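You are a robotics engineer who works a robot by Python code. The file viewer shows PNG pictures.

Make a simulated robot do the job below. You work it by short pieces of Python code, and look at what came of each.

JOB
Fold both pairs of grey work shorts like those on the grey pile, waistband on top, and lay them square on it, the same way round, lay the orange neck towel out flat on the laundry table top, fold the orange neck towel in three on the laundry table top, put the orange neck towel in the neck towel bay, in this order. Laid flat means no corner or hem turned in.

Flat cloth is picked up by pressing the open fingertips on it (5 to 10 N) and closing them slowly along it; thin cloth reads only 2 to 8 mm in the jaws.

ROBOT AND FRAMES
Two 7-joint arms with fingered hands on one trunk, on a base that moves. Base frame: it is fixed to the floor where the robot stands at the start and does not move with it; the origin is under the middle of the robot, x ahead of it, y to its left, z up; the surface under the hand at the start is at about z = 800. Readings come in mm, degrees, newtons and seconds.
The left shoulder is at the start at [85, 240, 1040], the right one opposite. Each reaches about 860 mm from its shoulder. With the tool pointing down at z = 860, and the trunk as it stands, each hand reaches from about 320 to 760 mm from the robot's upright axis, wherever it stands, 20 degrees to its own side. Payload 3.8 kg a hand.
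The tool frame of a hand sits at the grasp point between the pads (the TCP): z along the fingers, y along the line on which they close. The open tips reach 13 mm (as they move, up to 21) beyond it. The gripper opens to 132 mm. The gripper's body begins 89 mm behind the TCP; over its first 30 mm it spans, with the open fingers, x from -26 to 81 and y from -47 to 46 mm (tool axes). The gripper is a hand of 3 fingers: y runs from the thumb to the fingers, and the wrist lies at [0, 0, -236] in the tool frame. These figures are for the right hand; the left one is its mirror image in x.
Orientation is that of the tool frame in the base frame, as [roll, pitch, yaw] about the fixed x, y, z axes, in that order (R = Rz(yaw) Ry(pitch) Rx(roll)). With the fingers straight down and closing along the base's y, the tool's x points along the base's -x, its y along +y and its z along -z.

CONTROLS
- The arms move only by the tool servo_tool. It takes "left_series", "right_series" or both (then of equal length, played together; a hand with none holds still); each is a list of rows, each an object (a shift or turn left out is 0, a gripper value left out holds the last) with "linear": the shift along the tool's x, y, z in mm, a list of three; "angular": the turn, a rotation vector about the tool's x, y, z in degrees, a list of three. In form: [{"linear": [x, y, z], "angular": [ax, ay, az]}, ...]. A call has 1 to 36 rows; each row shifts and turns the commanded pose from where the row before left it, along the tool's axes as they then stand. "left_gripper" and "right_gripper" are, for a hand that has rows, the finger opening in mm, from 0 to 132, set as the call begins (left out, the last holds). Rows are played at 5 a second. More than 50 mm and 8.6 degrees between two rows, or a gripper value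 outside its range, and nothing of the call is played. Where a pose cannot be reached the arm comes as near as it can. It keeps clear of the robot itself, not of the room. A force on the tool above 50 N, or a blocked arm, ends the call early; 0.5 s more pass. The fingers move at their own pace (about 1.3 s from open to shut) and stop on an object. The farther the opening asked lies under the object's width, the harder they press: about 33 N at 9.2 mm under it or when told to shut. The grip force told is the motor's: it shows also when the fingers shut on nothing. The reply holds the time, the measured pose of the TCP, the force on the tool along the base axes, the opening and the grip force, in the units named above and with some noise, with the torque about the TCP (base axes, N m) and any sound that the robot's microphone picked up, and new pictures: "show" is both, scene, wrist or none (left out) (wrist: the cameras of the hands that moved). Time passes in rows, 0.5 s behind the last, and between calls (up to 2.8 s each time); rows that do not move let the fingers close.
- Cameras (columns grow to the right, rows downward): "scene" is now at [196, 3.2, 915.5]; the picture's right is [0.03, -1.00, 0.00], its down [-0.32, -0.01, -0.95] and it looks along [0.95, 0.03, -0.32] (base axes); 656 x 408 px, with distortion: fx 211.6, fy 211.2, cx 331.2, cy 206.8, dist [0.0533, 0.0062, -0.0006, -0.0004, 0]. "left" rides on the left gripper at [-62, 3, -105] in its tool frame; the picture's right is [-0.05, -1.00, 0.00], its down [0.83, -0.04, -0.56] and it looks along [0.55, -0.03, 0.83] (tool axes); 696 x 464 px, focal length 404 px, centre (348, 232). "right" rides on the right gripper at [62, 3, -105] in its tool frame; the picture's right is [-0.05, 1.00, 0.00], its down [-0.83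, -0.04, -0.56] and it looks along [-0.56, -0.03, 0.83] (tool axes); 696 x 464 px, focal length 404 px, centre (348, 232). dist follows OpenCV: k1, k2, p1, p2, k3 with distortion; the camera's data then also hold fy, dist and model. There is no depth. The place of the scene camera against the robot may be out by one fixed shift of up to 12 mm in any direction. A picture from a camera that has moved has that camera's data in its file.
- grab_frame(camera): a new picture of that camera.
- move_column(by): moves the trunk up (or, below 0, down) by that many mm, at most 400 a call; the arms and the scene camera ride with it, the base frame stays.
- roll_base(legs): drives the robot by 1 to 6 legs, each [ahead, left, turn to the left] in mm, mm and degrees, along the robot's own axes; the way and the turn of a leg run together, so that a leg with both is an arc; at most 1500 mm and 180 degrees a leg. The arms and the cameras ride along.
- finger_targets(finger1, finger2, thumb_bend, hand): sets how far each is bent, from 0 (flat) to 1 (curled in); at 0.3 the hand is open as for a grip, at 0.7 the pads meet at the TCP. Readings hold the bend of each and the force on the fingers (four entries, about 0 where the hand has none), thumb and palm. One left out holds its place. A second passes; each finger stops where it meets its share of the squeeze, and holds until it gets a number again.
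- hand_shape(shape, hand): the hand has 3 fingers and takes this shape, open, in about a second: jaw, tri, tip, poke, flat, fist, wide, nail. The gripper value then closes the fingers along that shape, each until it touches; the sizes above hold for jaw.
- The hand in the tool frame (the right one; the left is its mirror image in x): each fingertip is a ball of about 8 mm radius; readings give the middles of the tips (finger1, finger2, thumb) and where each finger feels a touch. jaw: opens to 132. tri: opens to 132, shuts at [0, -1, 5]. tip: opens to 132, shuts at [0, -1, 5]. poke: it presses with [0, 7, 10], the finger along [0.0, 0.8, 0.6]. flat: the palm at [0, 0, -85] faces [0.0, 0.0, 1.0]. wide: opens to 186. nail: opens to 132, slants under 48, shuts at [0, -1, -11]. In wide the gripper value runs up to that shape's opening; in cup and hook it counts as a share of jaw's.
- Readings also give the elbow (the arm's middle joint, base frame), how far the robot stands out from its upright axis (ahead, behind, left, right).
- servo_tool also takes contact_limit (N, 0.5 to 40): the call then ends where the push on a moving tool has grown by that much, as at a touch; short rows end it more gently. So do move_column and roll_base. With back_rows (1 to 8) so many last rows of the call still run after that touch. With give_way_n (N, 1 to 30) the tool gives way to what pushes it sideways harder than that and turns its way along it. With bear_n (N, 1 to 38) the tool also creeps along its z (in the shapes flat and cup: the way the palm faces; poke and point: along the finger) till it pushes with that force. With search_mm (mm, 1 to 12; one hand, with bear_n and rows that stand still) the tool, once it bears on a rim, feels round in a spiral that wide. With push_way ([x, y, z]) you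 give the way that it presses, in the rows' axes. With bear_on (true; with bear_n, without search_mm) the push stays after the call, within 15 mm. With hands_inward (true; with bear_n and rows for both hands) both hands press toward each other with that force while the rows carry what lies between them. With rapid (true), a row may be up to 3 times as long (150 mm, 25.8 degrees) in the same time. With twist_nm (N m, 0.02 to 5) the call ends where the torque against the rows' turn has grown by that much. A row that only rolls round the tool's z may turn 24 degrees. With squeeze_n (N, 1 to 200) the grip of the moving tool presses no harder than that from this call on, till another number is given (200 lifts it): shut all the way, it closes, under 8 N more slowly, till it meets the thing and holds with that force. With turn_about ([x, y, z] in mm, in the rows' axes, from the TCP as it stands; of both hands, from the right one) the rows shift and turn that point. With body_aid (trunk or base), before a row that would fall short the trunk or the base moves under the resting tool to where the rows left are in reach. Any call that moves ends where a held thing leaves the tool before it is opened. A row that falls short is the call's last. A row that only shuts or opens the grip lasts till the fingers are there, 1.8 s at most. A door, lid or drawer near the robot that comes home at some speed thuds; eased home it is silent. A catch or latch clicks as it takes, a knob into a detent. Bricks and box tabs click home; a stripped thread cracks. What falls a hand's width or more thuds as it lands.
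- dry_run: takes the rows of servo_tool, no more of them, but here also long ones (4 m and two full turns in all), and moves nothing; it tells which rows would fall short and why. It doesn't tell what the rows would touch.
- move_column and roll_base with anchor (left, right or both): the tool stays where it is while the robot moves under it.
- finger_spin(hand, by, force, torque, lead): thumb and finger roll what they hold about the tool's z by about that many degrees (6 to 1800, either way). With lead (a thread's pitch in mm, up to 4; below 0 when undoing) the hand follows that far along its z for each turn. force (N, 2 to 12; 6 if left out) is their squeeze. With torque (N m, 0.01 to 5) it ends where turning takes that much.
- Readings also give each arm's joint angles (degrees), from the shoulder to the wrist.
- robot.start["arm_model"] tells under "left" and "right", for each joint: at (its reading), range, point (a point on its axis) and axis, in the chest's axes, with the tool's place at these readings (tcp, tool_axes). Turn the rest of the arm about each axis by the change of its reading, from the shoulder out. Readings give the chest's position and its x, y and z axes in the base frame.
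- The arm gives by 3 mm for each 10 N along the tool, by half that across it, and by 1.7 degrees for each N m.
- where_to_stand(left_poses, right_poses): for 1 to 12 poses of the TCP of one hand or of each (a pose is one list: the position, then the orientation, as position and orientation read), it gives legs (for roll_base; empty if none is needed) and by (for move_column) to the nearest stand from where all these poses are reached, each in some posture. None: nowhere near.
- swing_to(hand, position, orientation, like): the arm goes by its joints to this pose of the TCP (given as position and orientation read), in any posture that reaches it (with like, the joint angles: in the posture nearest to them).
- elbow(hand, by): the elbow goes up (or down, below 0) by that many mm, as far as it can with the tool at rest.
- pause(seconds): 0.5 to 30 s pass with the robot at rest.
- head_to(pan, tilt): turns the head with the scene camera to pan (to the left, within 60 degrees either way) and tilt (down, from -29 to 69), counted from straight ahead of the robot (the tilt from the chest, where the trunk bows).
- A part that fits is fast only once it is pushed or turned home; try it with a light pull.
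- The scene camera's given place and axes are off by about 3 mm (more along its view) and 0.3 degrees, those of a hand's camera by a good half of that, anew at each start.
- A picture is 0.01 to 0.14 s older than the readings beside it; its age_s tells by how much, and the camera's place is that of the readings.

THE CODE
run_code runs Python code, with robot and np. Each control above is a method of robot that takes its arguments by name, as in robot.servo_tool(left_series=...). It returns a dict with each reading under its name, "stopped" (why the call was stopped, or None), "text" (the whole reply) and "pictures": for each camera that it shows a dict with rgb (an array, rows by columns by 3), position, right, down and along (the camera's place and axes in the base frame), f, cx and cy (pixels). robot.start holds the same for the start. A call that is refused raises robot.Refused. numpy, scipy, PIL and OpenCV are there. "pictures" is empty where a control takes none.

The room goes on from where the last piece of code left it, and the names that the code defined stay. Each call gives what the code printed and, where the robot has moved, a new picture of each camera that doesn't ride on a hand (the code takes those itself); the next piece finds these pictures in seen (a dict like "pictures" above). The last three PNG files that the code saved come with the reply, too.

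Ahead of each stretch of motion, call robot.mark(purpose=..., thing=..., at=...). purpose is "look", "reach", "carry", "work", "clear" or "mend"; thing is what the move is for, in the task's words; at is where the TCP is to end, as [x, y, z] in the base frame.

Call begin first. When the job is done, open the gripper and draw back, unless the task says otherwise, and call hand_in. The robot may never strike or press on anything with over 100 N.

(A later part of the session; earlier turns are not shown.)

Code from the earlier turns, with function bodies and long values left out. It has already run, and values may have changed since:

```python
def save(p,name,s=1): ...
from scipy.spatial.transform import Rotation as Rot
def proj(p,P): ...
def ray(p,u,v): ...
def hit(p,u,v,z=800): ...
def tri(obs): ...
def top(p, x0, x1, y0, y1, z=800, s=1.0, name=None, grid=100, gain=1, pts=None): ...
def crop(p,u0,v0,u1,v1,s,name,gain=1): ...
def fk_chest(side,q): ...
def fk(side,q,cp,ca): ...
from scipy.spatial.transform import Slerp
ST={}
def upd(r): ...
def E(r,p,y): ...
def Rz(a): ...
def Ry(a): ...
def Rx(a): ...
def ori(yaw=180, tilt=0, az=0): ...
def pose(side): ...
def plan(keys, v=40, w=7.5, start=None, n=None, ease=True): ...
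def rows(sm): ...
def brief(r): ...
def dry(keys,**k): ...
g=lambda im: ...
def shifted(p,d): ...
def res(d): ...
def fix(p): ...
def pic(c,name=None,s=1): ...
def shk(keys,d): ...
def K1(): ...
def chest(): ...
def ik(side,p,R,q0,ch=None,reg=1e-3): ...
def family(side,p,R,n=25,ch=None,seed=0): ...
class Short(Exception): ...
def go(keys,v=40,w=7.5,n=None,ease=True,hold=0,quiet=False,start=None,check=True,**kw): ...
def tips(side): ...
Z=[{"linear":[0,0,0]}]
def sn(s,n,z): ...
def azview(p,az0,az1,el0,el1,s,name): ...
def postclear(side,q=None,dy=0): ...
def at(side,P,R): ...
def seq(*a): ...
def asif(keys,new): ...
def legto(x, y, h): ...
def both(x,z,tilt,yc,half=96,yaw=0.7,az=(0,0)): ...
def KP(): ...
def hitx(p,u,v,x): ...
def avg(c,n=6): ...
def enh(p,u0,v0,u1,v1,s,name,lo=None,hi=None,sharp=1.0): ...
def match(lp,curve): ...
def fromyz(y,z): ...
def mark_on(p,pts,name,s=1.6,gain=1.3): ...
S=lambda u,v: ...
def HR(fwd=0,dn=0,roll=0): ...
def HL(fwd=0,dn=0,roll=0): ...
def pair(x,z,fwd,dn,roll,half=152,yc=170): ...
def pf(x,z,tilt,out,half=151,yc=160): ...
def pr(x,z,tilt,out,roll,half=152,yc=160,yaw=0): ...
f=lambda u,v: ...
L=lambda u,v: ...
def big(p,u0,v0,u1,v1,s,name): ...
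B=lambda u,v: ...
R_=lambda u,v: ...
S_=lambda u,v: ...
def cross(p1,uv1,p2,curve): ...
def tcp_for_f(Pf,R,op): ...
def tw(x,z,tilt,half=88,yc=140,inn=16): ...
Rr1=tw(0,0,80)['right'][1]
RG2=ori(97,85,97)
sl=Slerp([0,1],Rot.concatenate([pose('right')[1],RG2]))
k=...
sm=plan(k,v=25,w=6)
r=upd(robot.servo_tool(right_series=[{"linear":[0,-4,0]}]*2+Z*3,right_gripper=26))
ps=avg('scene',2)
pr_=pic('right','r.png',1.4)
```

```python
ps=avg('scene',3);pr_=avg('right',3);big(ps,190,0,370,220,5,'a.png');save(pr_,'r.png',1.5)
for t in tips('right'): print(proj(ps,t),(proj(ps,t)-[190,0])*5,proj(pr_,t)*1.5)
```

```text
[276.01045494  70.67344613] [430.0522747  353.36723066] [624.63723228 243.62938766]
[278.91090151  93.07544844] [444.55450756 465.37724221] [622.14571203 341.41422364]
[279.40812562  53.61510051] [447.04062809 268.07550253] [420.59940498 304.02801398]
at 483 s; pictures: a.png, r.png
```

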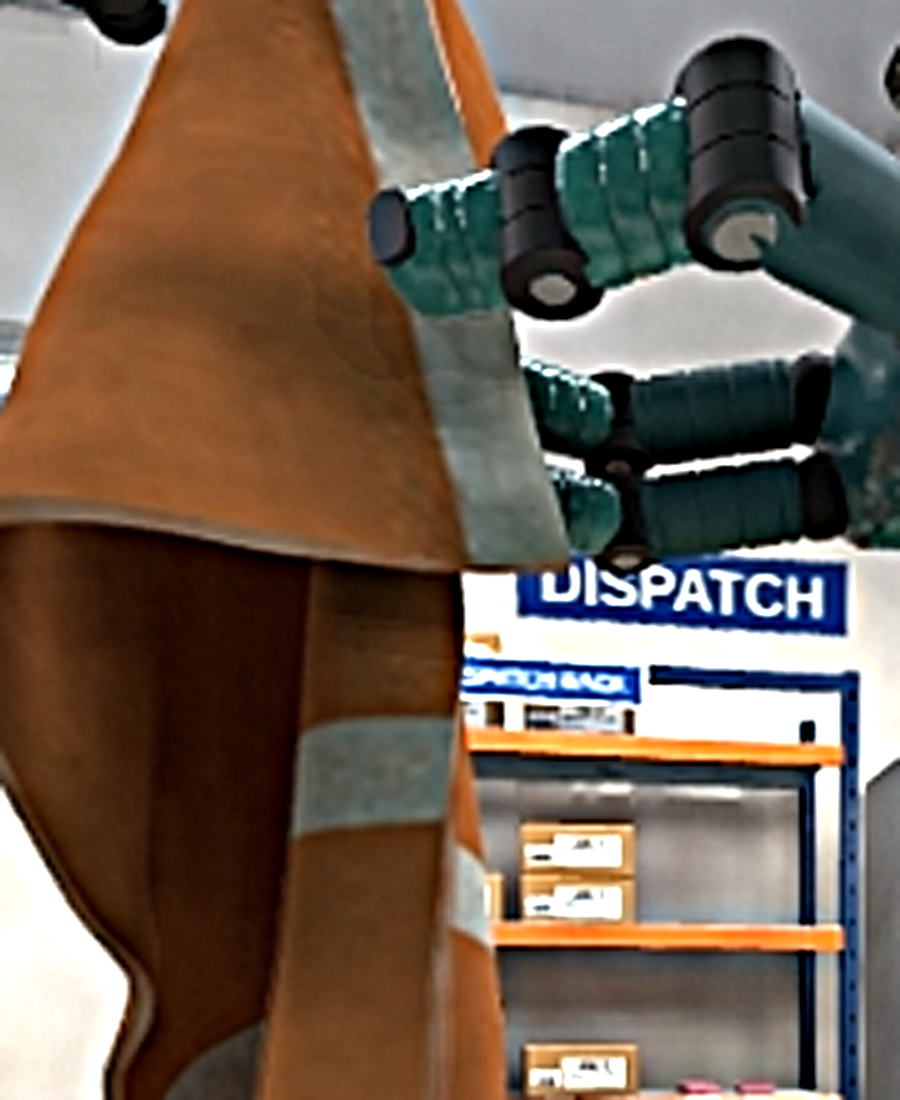

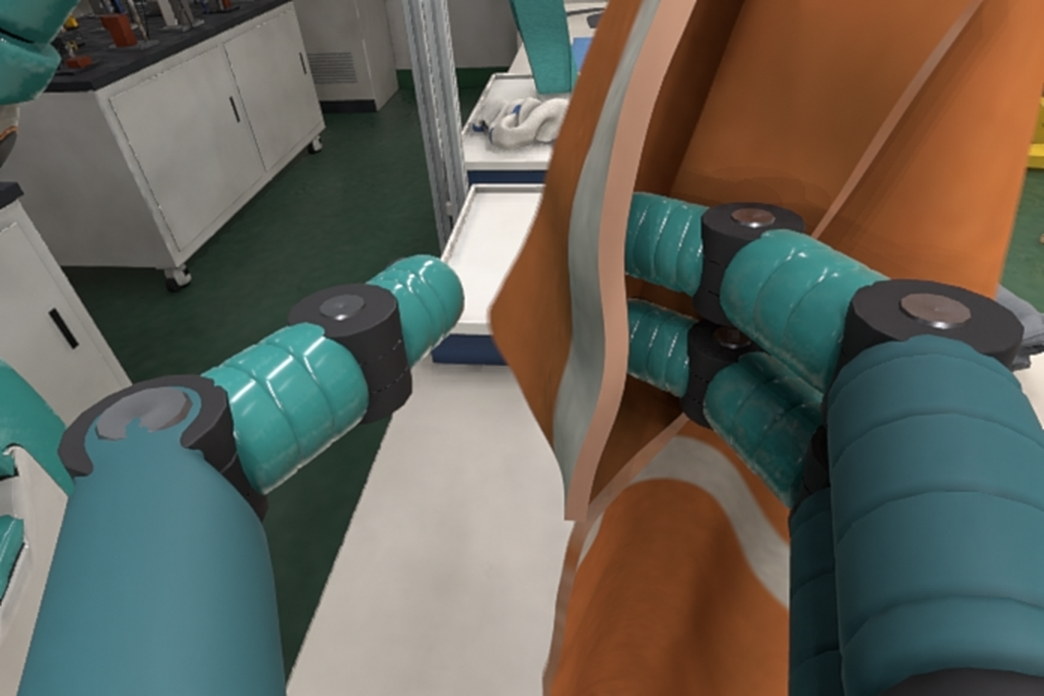

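```python
print(tri([(pr_,665/1.5,437/1.5),(ps,190+458/5,718/5)]),tri([(pr_,630/1.5,478/1.5),(ps,190+450/5,820/5)]))
cur=np.array([(458,718),(462,575),(470,450),(480,300),(500,130),(450,0)])/5+[190,0]
for uv in [(690,420),(760,320),(822,232),(880,140)]: print(cross(pr_,np.array(uv)/1.5,ps,cur))
print('C2',tri([(pr_,577/1.5,518/1.5),(ps,190+570/5,568/5)]))
```

```text
(array([ 405.55482526,  186.43357126, 1187.17733427]), [array([ 4.2, 17.8]), array([-4.8, -4.7])]) (array([ 397.60671084,  189.46062515, 1162.42136884]), [array([ 3.4, 20.5]), array([-6.5, -5.4])])
(array([ 407.,  180., 1211.]), np.float64(0.2))
(array([ 417.,  179., 1241.]), np.float64(0.0))
(array([ 424.,  178., 1261.]), np.float64(0.1))
(array([ 428.,  177., 1278.]), np.float64(0.3))
C2 (array([ 381.54098565,  154.42668448, 1207.43085803]), [array([-0.7, -4. ]), array([0.9, 0.8])])
at 483 s; pictures: none, as the robot has not moved
```

```python
r=upd(robot.servo_tool(right_series=[{"linear":[0,-10,-4]}]+Z*4,right_gripper=0));brief(r);print(tips('right'))
pr_=pic('right','r0.png',1.2)
sl=Slerp([0,1],Rot.concatenate([pose('right')[1],Rr1]))
robot.mark(purpose='carry',thing='orange neck towel',at=[600,140,1370])
k={'left':[([470,222,1392],ori(25,82,-65))],'right':[([425,120,1262],sl(0.33))]}
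r=go(k,v=25,w=6,hold=1)
ps=avg('scene',2);save(ps,'s.png',2);pr_=pic('right','r.png',1.2)
```

```text
t 486.8 stopped None base [-62.5, 171.6, 1.3] chest [-81.0, 171.6, 1184.1]
  left [440.8, 214.3, 1400.1] [98.0, 1.9, -4.4] F [-0.2, 0.5, -1.6] w 0.0 g 32.7 q [135.7, 55.7, -124.4, 64.6, -142.6, -74.7, -85.8] elb [174.3, 530.6, 1411.6]
  right [361.4, 170.4, 1242.8] [-178.2, -84.7, 95.1] F [-0.1, 0.8, -0.3] w 0.1 g 0.0 q [59.1, 41.7, -14.4, 103.0, 122.0, -63.8, 53.7] elb [225.3, -219.5, 1072.5]
   ["right joints allow a turn about the tool's z of: [150.0, -230.0]"]
[[ 367.6  177.8 1254.2]
 [ 366.3  176.2 1229.5]
 [ 351.3  174.2 1242.4]]
t 489.0 stopped None base [-62.5, 171.6, 1.3] chest [-81.4, 171.6, 1184.4]
  left [471.3, 221.8, 1392.7] [97.9, 0.1, 24.7] F [0.4, 0.1, -1.3] w 0.0 g 33.3 q [147.4, 66.7, -128.8, 91.6, -139.8, -33.1, -89.8] elb [105.9, 571.5, 1441.7]
  right [424.1, 120.8, 1263.5] [130.7, -56.2, 127.6] F [-1.0, -0.5, -0.4] w 0.1 g 33.2 q [68.2, 55.1, -17.6, 104.8, 104.0, -64.6, 51.1] elb [218.8, -265.6, 1153.6]
   ["left joints allow a turn about the tool's z of: [100.0, -270.0]", "right joints allow a turn about the tool's z of: [160.0, -220.0]"]
at 490 s; pictures: scene, r0.png, s.png, r.png
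```

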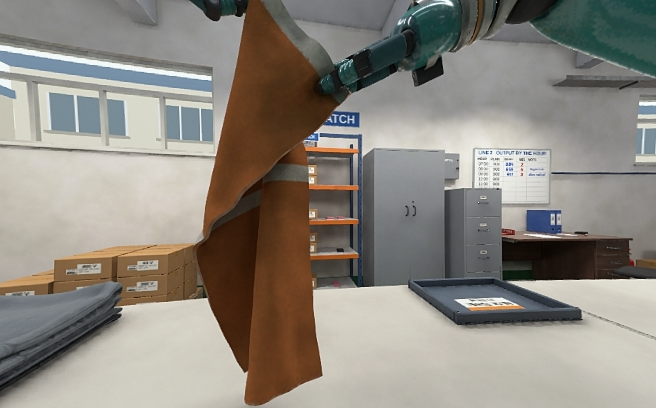

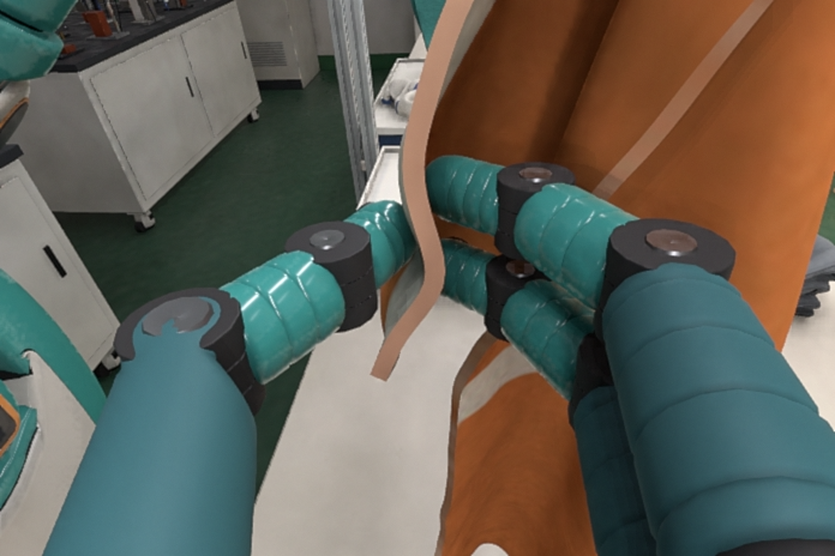

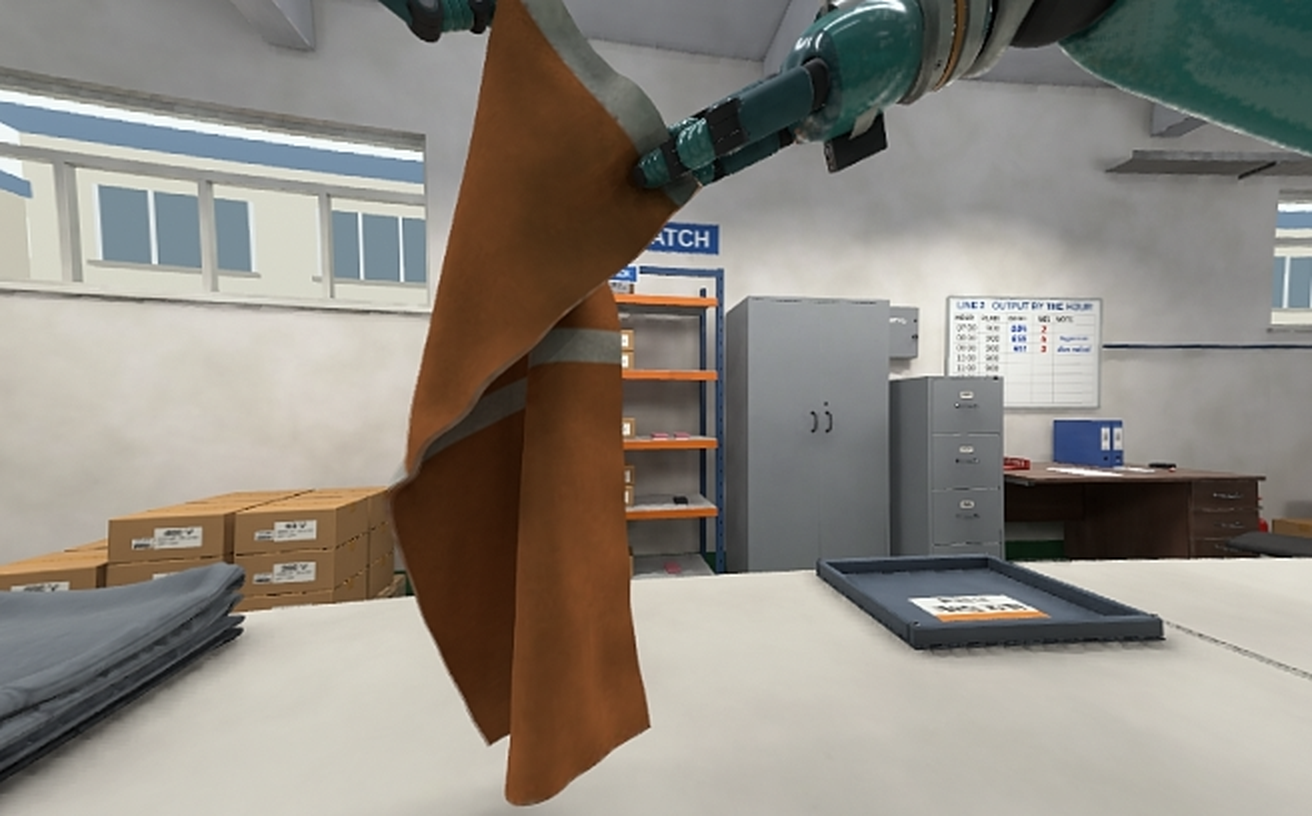

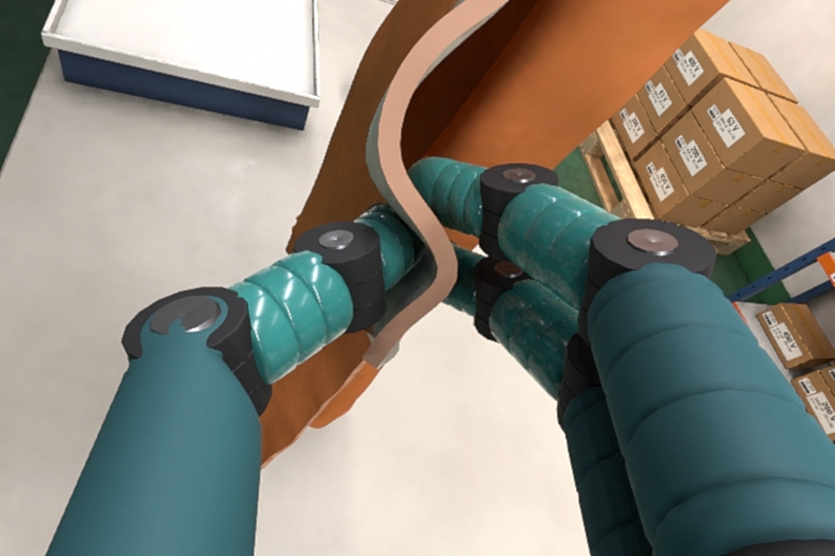

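```python
k={'left':[([540,228,1382],ori(55,80,-35)),tw(680,1365,80)['left']],
   'right':[([525,70,1312],sl(0.68)),tw(680,1365,80)['right']]}
r=go(k,v=25,w=6,hold=3)
ps=avg('scene',2);save(ps,'s.png',2);pr_=pic('right','r.png',1.2);pl=pic('left','l.png',1.2)
```

```text
t 495.6 stopped None base [-62.5, 171.6, 1.3] chest [-81.0, 171.7, 1184.1]
  left [679.7, 228.9, 1364.4] [100.0, -0.2, 73.8] F [0.1, 0.3, -0.1] w 0.0 g 33.0 q [138.6, 39.0, -126.4, 66.5, -116.4, 16.1, -95.4] elb [194.1, 441.0, 1423.1]
  right [679.7, 51.4, 1365.1] [100.2, 0.0, 105.9] F [0.6, -0.2, -0.9] w 0.1 g 33.0 q [94.3, 46.8, -41.3, 73.1, 45.1, -52.6, 34.1] elb [266.4, -180.5, 1245.0]
   ["left joints allow a turn about the tool's z of: [120.0, -340.0]", "right joints allow a turn about the tool's z of: [250.0, -300.0]"]
at 497 s; pictures: scene, s.png, r.png, l.png
```

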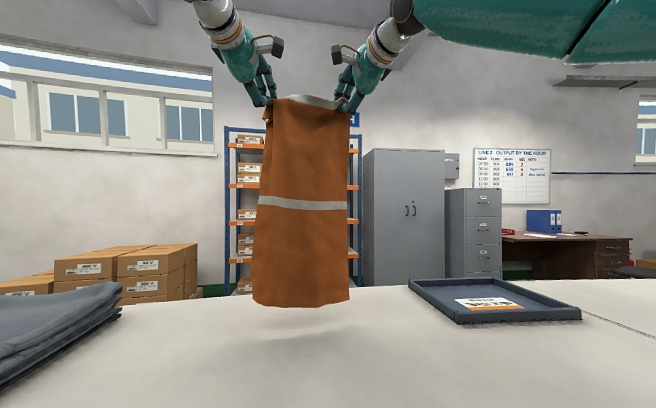

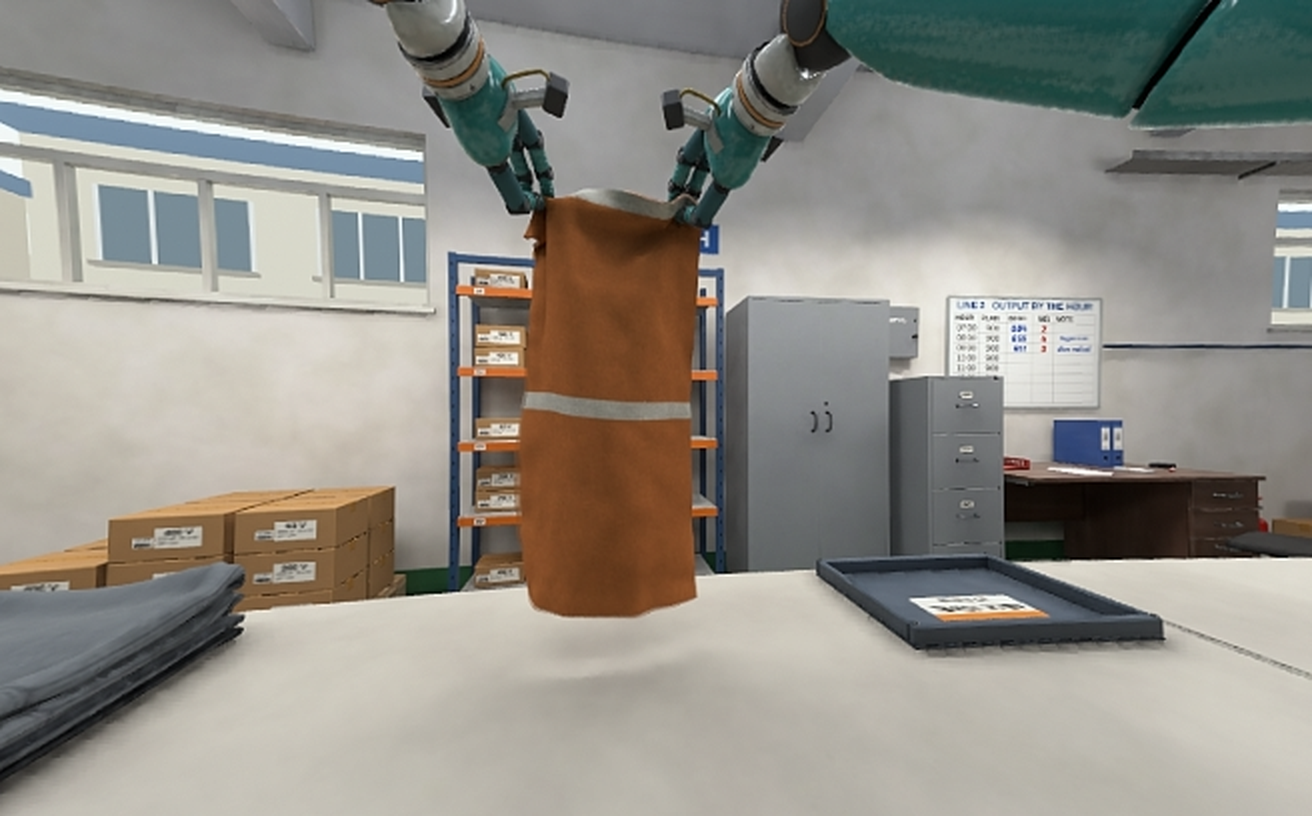

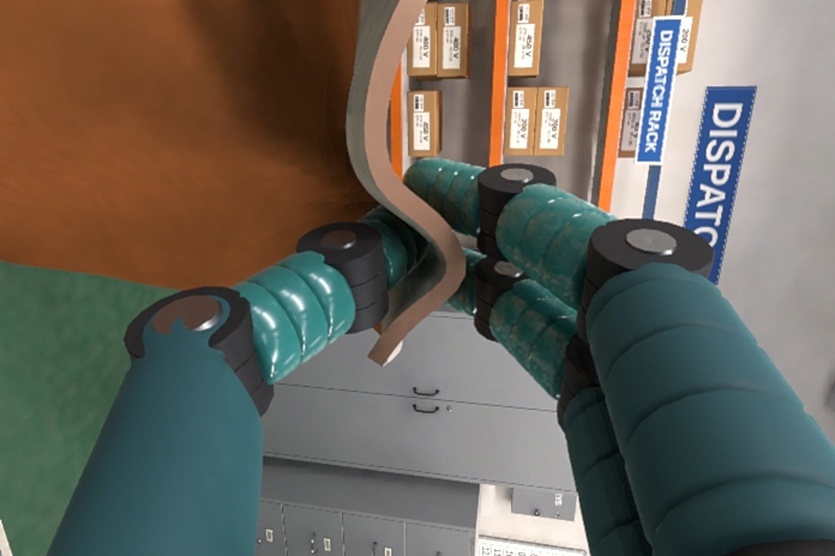

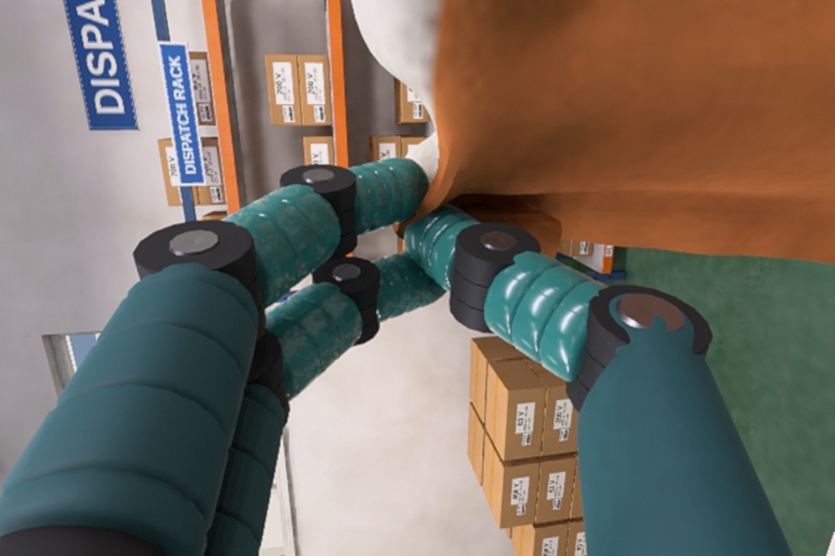

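```python
robot.mark(purpose='work',thing='orange neck towel, lay out flat',at=[265,140,833])
k=seq(tw(752,1335,80),tw(745,1305,79),tw(705,1272,77),tw(630,1200,72),tw(505,1070,62))
r=go(k,v=25,hold=0)
ps=avg('scene',2);save(ps,'s.png',2)
```

```text
t 501.6 stopped None base [-62.5, 171.6, 1.3] chest [-81.3, 171.7, 1184.3]
  left [506.1, 226.8, 1070.6] [118.0, 0.2, 74.3] F [0.5, 0.6, -0.2] w 0.0 g 33.0 q [117.8, 50.9, -111.9, 117.8, -153.2, 53.3, -67.4] elb [227.0, 525.1, 1337.1]
  right [503.2, 51.3, 1067.3] [118.0, 0.2, 105.9] F [0.4, 0.4, 0.6] w 0.1 g 33.0 q [59.9, 56.7, -44.2, 123.7, 28.5, -70.9, 60.8] elb [198.8, -277.0, 1107.8]
   ["left joints allow a turn about the tool's z of: [140.0, -310.0]", "right joints allow a turn about the tool's z of: [190.0, -310.0]"]
at 502 s; pictures: scene, s.png
```

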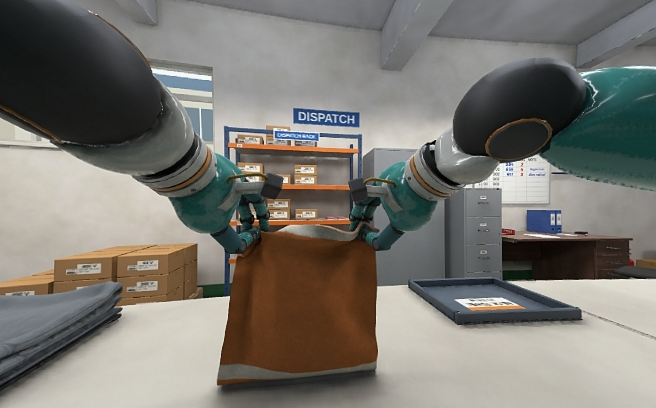

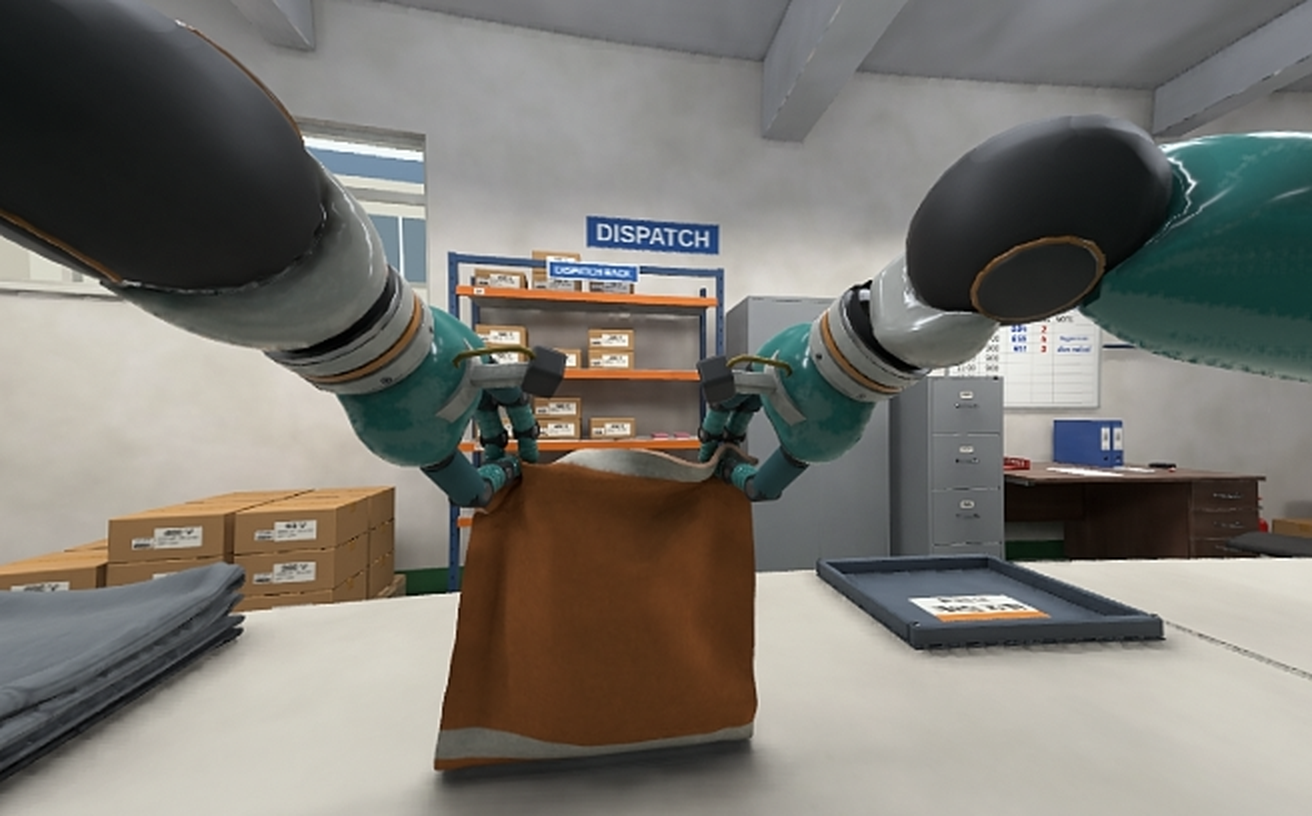

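```python
r=upd(robot.roll_base(legs=[[-165,-28,-1.3]],anchor='both'));brief(r)
k=seq(tw(400,960,54),tw(315,875,46),tw(272,838,42,half=90))
r=go(k,v=25,hold=0)
r=upd(robot.head_to(pan=0,tilt=30))
ps=avg('scene',3);save(ps,'s.png',2);pr_=pic('right','r.png',1.2);pl=pic('left','l.png',1.2)
```

```text
t 506.5 stopped None base [-229.5, 142.1, 0.0] chest [-247.1, 142.2, 1182.2]
  left [503.8, 228.6, 1071.7] [118.0, 0.2, 74.2] F [-0.3, 0.5, -0.7] w 0.0 g 33.0 q [113.9, 42.5, -117.8, 78.7, -141.4, 24.5, -82.4] elb [90.0, 451.3, 1310.8]
  right [503.0, 55.0, 1067.8] [118.2, 0.0, 106.4] F [0.0, 0.0, 0.2] w 0.1 g 33.0 q [74.5, 38.9, -49.2, 79.3, 35.3, -51.7, 42.9] elb [92.0, -209.3, 1123.4]
t 510.1 stopped None base [-229.6, 142.1, 0.0] chest [-246.8, 140.9, 1183.1]
  left [272.9, 229.5, 836.2] [138.0, 0.0, 74.1] F [-0.9, -1.0, -0.3] w 0.0 g 33.0 q [96.1, 44.1, -117.3, 113.5, -158.7, 51.5, -66.6] elb [96.2, 490.8, 1218.0]
  right [272.8, 50.9, 837.7] [137.7, 0.0, 106.0] F [0.5, -0.3, -0.2] w 0.1 g 32.7 q [48.0, 43.4, -58.4, 114.2, 20.4, -70.5, 61.4] elb [6.5, -269.8, 1011.3]
   ["left joints allow a turn about the tool's z of: [130.0, -310.0]", "right joints allow a turn about the tool's z of: [170.0, -320.0]"]
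at 511 s; pictures: scene, s.png, r.png, l.png
```

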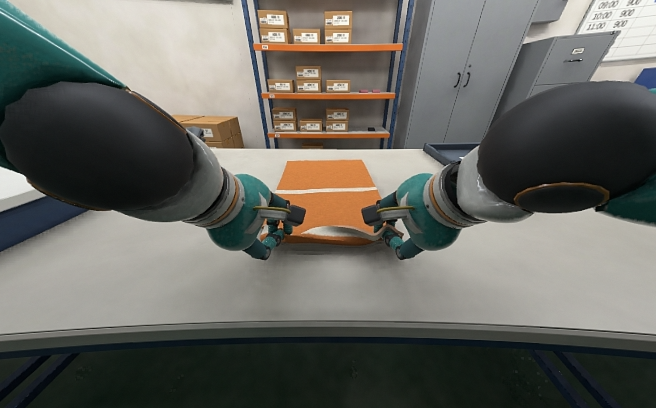

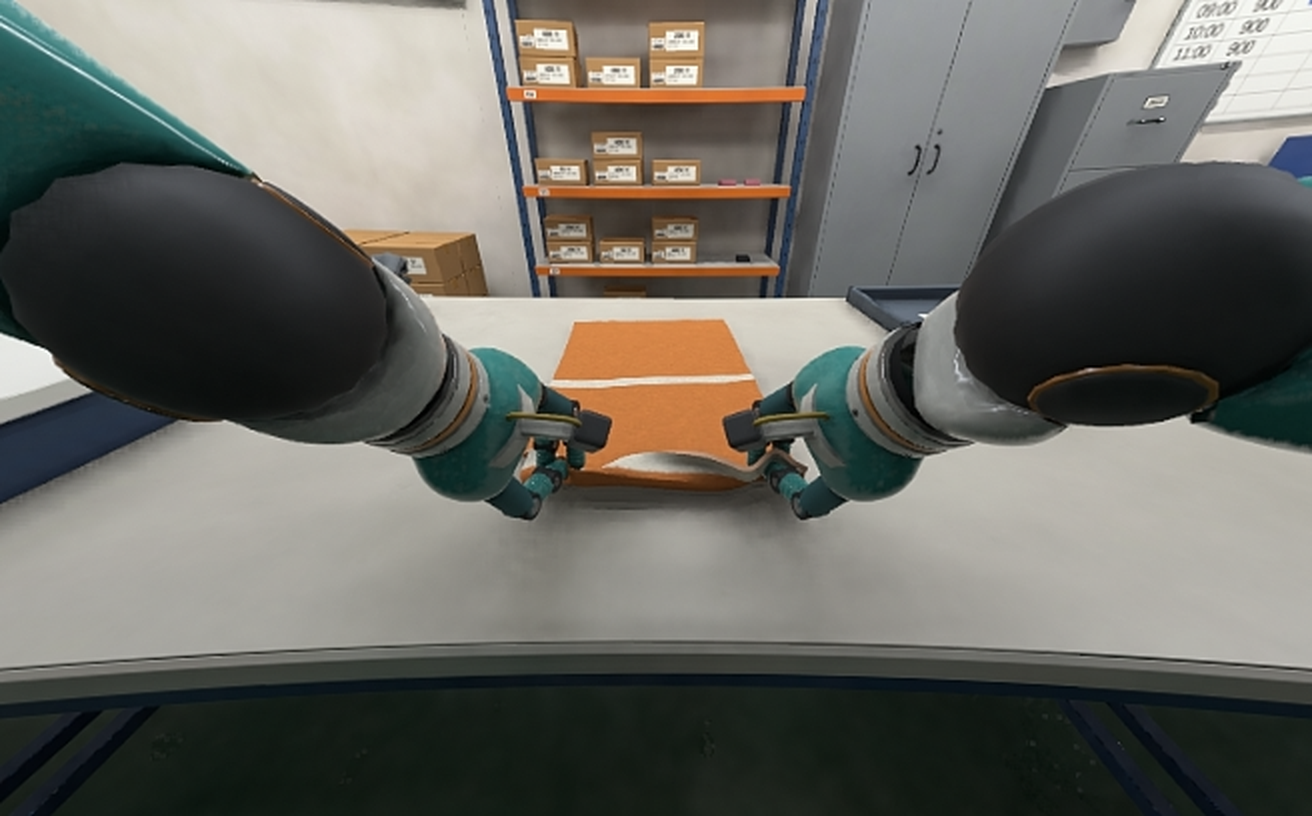

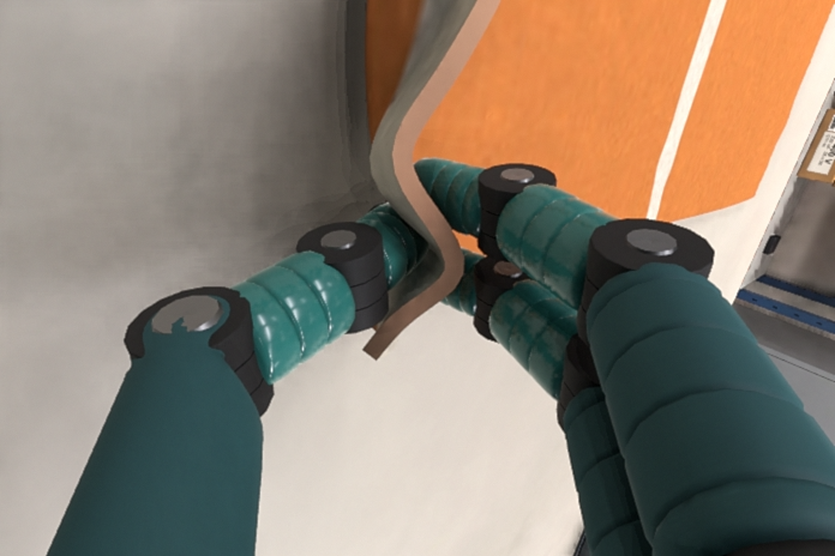

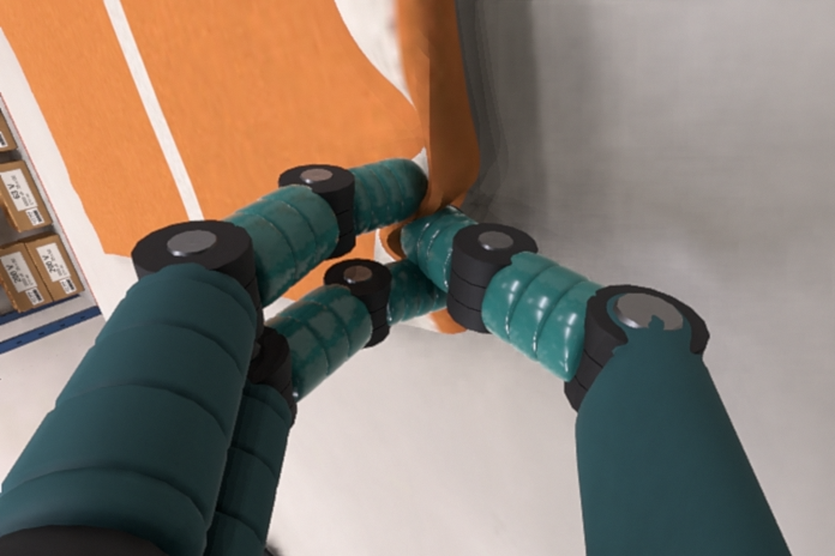

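```python
r=go(seq(tw(248,834,42,half=91)),v=12,quiet=True)
robot.mark(purpose='clear',thing='orange neck towel',at=[215,140,900])
k=seq(tw(236,837,42,half=96),tw(208,842,42,half=106),tw(200,875,40,half=115))
r=go(k,v=12,left_gripper=34,right_gripper=34,hold=1)
ps=avg('scene',3);save(ps,'s.png',2);pr_=pic('right','r.png',1.2);pl=pic('left','l.png',1.2)
```

```text
t 514.9 stopped None base [-229.6, 142.1, 0.0] chest [-247.1, 140.9, 1183.3]
  left [200.0, 255.8, 875.6] [139.9, -0.2, 73.9] F [0.0, -0.1, 0.5] w 34.2 g 0.1 q [96.7, 53.8, -114.6, 131.9, -157.6, 61.5, -68.9] elb [73.5, 535.5, 1237.5]
  right [199.4, 23.7, 873.0] [140.2, 0.3, 106.0] F [-0.3, 0.5, 0.6] w 35.2 g 0.1 q [44.9, 51.0, -56.2, 132.3, 23.6, -81.3, 65.1] elb [-17.7, -304.7, 1028.6]
   ["left joints allow a turn about the tool's z of: [130.0, -310.0]", "right joints allow a turn about the tool's z of: [170.0, -320.0]"]
at 515 s; pictures: scene, s.png, r.png, l.png
```

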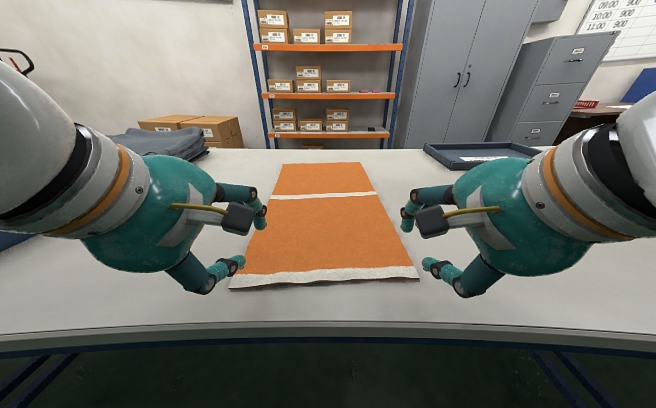

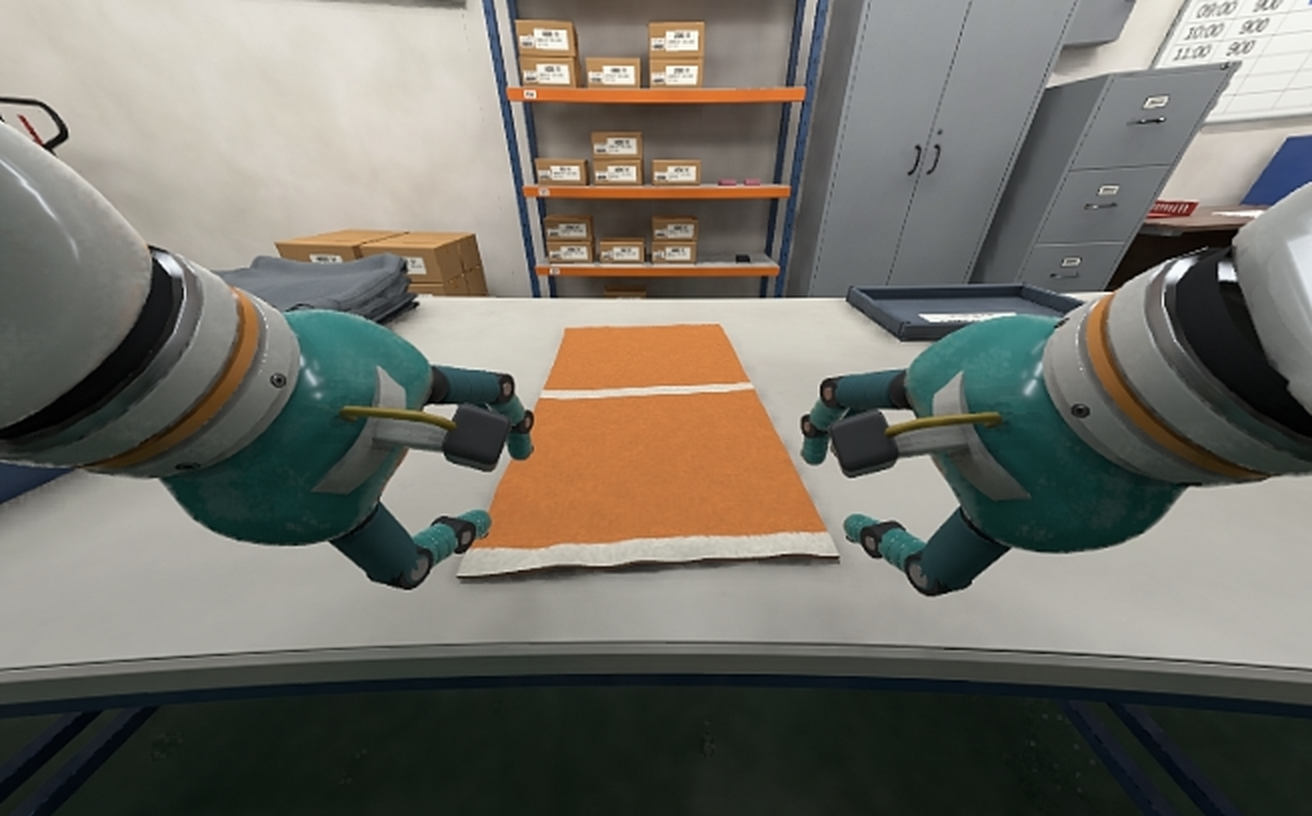

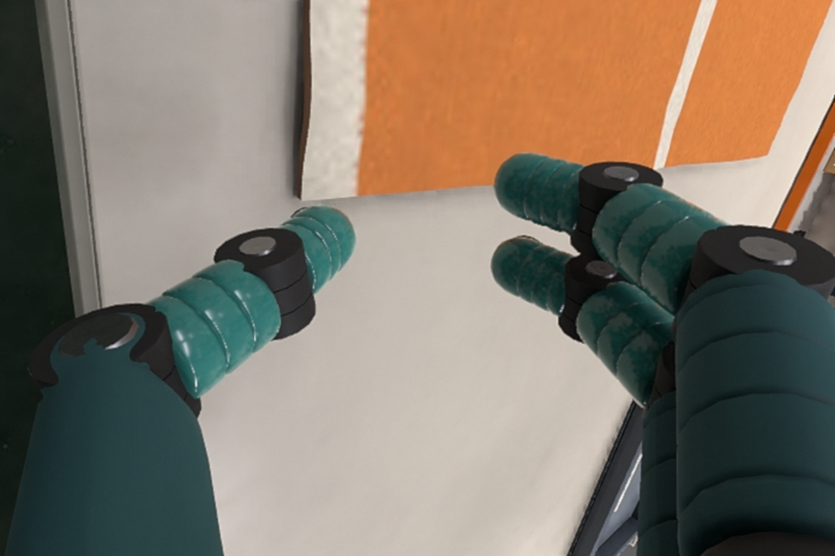

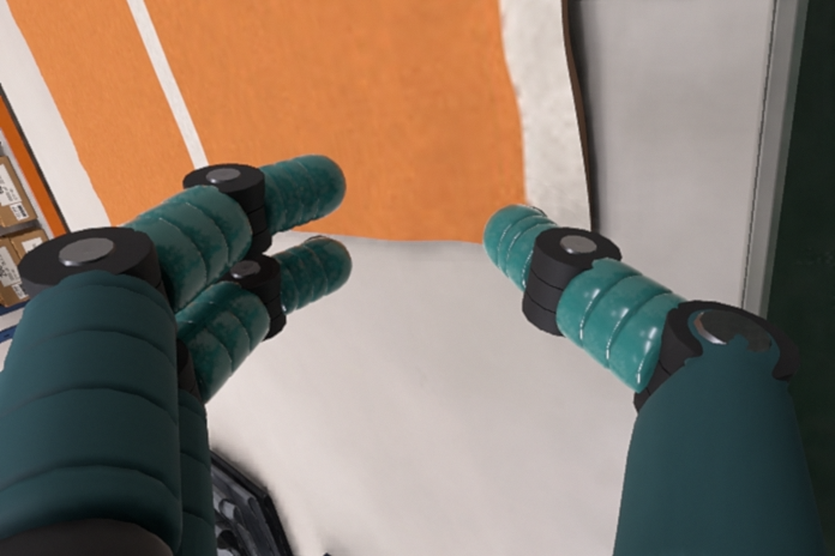

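```python
r=upd(robot.pause(seconds=2))
ps=avg('scene',10);pr_=avg('right',3);pl=avg('left',3)
top(ps,150,950,-100,400,805,1.4,'t.png',grid=50)
S_=lambda u,v:(ps,u/2,v/2)
C={n:hit(*S_(u,v),805) for n,(u,v) in dict(NL=(459,574),NR=(838,555),FL=(566,328),FR=(720,324)).items()}
print({n:v.round() for n,v in C.items()})
print('right cam NR',hit(pr_,302/1.2,198/1.2,805).round(),'FR',hit(pr_,768/1.2,154/1.2,805).round(),tri([(pr_,768/1.2,154/1.2),S_(720,324)]),tri([(pr_,302/1.2,198/1.2),S_(838,555)]))
print('left cam',hit(pl,590/1.2,225/1.2,805).round(),hit(pl,480/1.2,242/1.2,805).round(),hit(pl,300/1.2,230/1.2,805).round())
big(ps,415,135,555,178,9,'a.png')
```

```text
{'NL': array([189., 288., 805.]), 'NR': array([206.,  16., 805.]), 'FL': array([724., 320., 805.]), 'FR': array([749.,  40., 805.])}
right cam NR [205.  15. 805.] FR [750.  41. 805.] (array([738.77591201,  41.33739738, 808.01083064]), [array([0.2, 0.2]), array([-0.1,  0.1])]) (array([206.29548125,  14.70627623, 803.90412516]), [array([ 0.6, -1. ]), array([0.4, 0.1])])
left cam [186. 271. 805.] [232. 282. 805.] [360. 288. 805.]
at 517 s; pictures: scene, t.png, a.png
```

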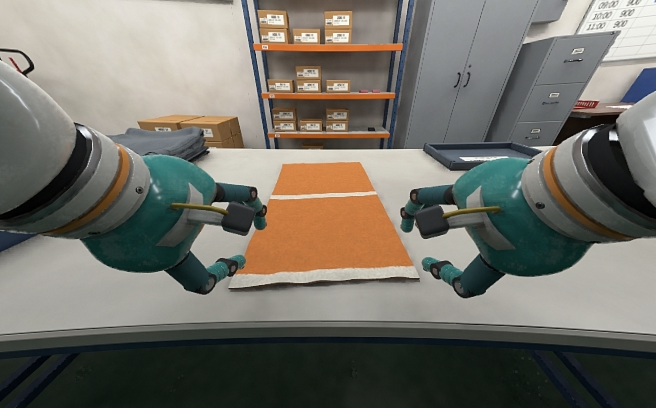

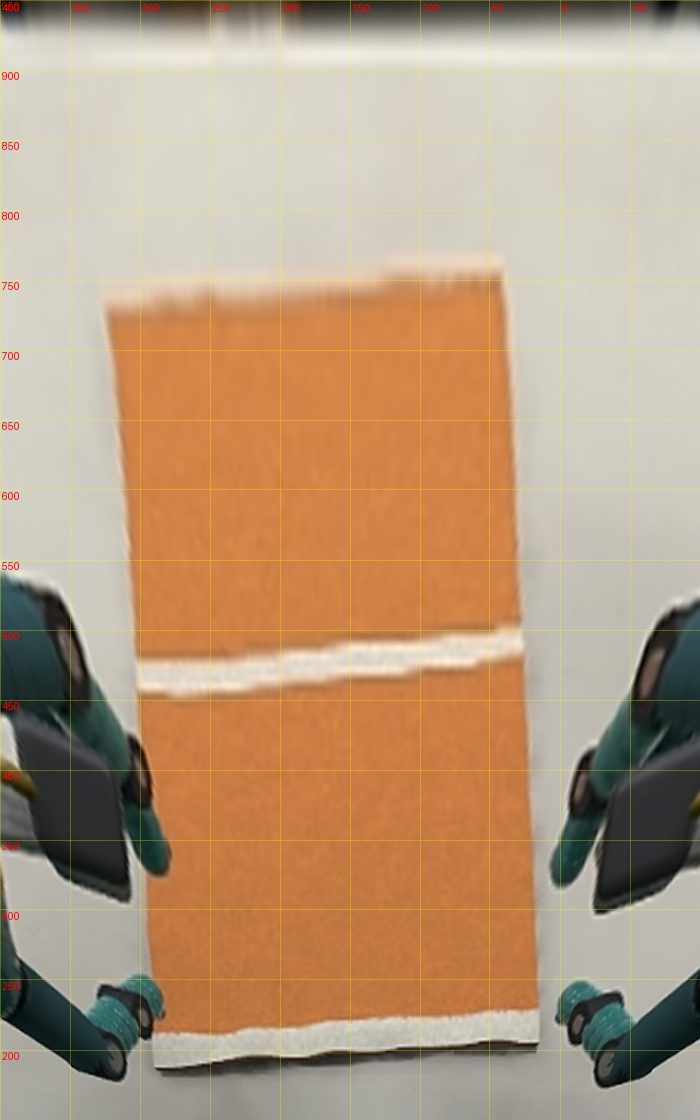

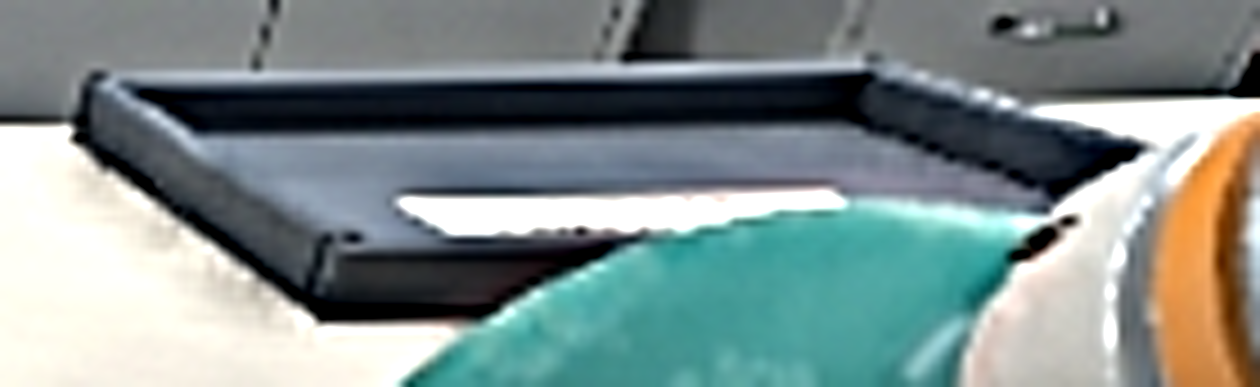

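```python
robot.mark(purpose='reach',thing='near corners of the orange neck towel',at=[213,152,820])
r=upd(robot.move_column(by=-130,anchor='both'));brief(r)
RV=ori(93.3,2.5,3.3)
k={'left':[([205,262,872],ori(85,20,-5)),([205,262,838],RV)],'right':[([218,40,872],ori(100,20,10)),([222,43,838],RV)]}
r=go(k,v=25,left_gripper=44,right_gripper=44,hold=1);print(tips('left'),tips('right'))
ps=avg('scene',3);save(ps,'s.png',2);pr_=pic('right','r.png',1.2);pl=pic('left','l.png',1.2)
```

```text
t 518.4 stopped None base [-229.6, 142.1, 0.0] chest [-211.0, 143.9, 1139.6]
  left [200.8, 255.8, 877.7] [140.0, 0.0, 73.7] F [0.6, -0.1, -1.0] w 34.2 g 0.0 q [110.5, 62.1, -110.2, 143.0, -151.5, 68.4, -71.3] elb [102.1, 556.3, 1206.8]
  right [199.5, 23.6, 873.4] [140.0, 0.4, 106.1] F [0.3, 0.5, -0.3] w 35.2 g 0.0 q [54.6, 53.8, -48.3, 143.2, 27.9, -92.4, 66.7] elb [24.2, -307.4, 984.6]
   ['left hand out of reach, approached as far as the arm can: row 1']
t 520.5 stopped None base [-229.6, 142.1, 0.0] chest [-210.7, 144.0, 1139.4]
  left [204.8, 261.3, 836.3] [177.8, -0.1, 93.3] F [0.2, -0.3, -0.9] w 43.4 g 0.1 q [114.0, 54.5, -105.8, 113.8, -89.7, 60.6, -95.7] elb [122.8, 512.8, 1219.1]
  right [221.4, 43.1, 841.8] [177.6, 0.0, 93.5] F [1.0, -0.4, 0.2] w 44.8 g 0.0 q [75.0, 44.2, -53.3, 108.9, 69.6, -99.9, 70.2] elb [102.6, -235.4, 1029.0]
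   ["left joints allow a turn about the tool's z of: [70.0, -260.0]", "right joints allow a turn about the tool's z of: [110.0, -240.0]"]
[[235.3 250.6 832.5]
 [234.3 274.8 831.5]
 [173.8 259.3 831. ]] [[251.3  57.2 837.8]
 [252.1  32.8 837.3]
 [190.3  41.7 837.1]]
at 520 s; pictures: scene, s.png, r.png, l.png
```

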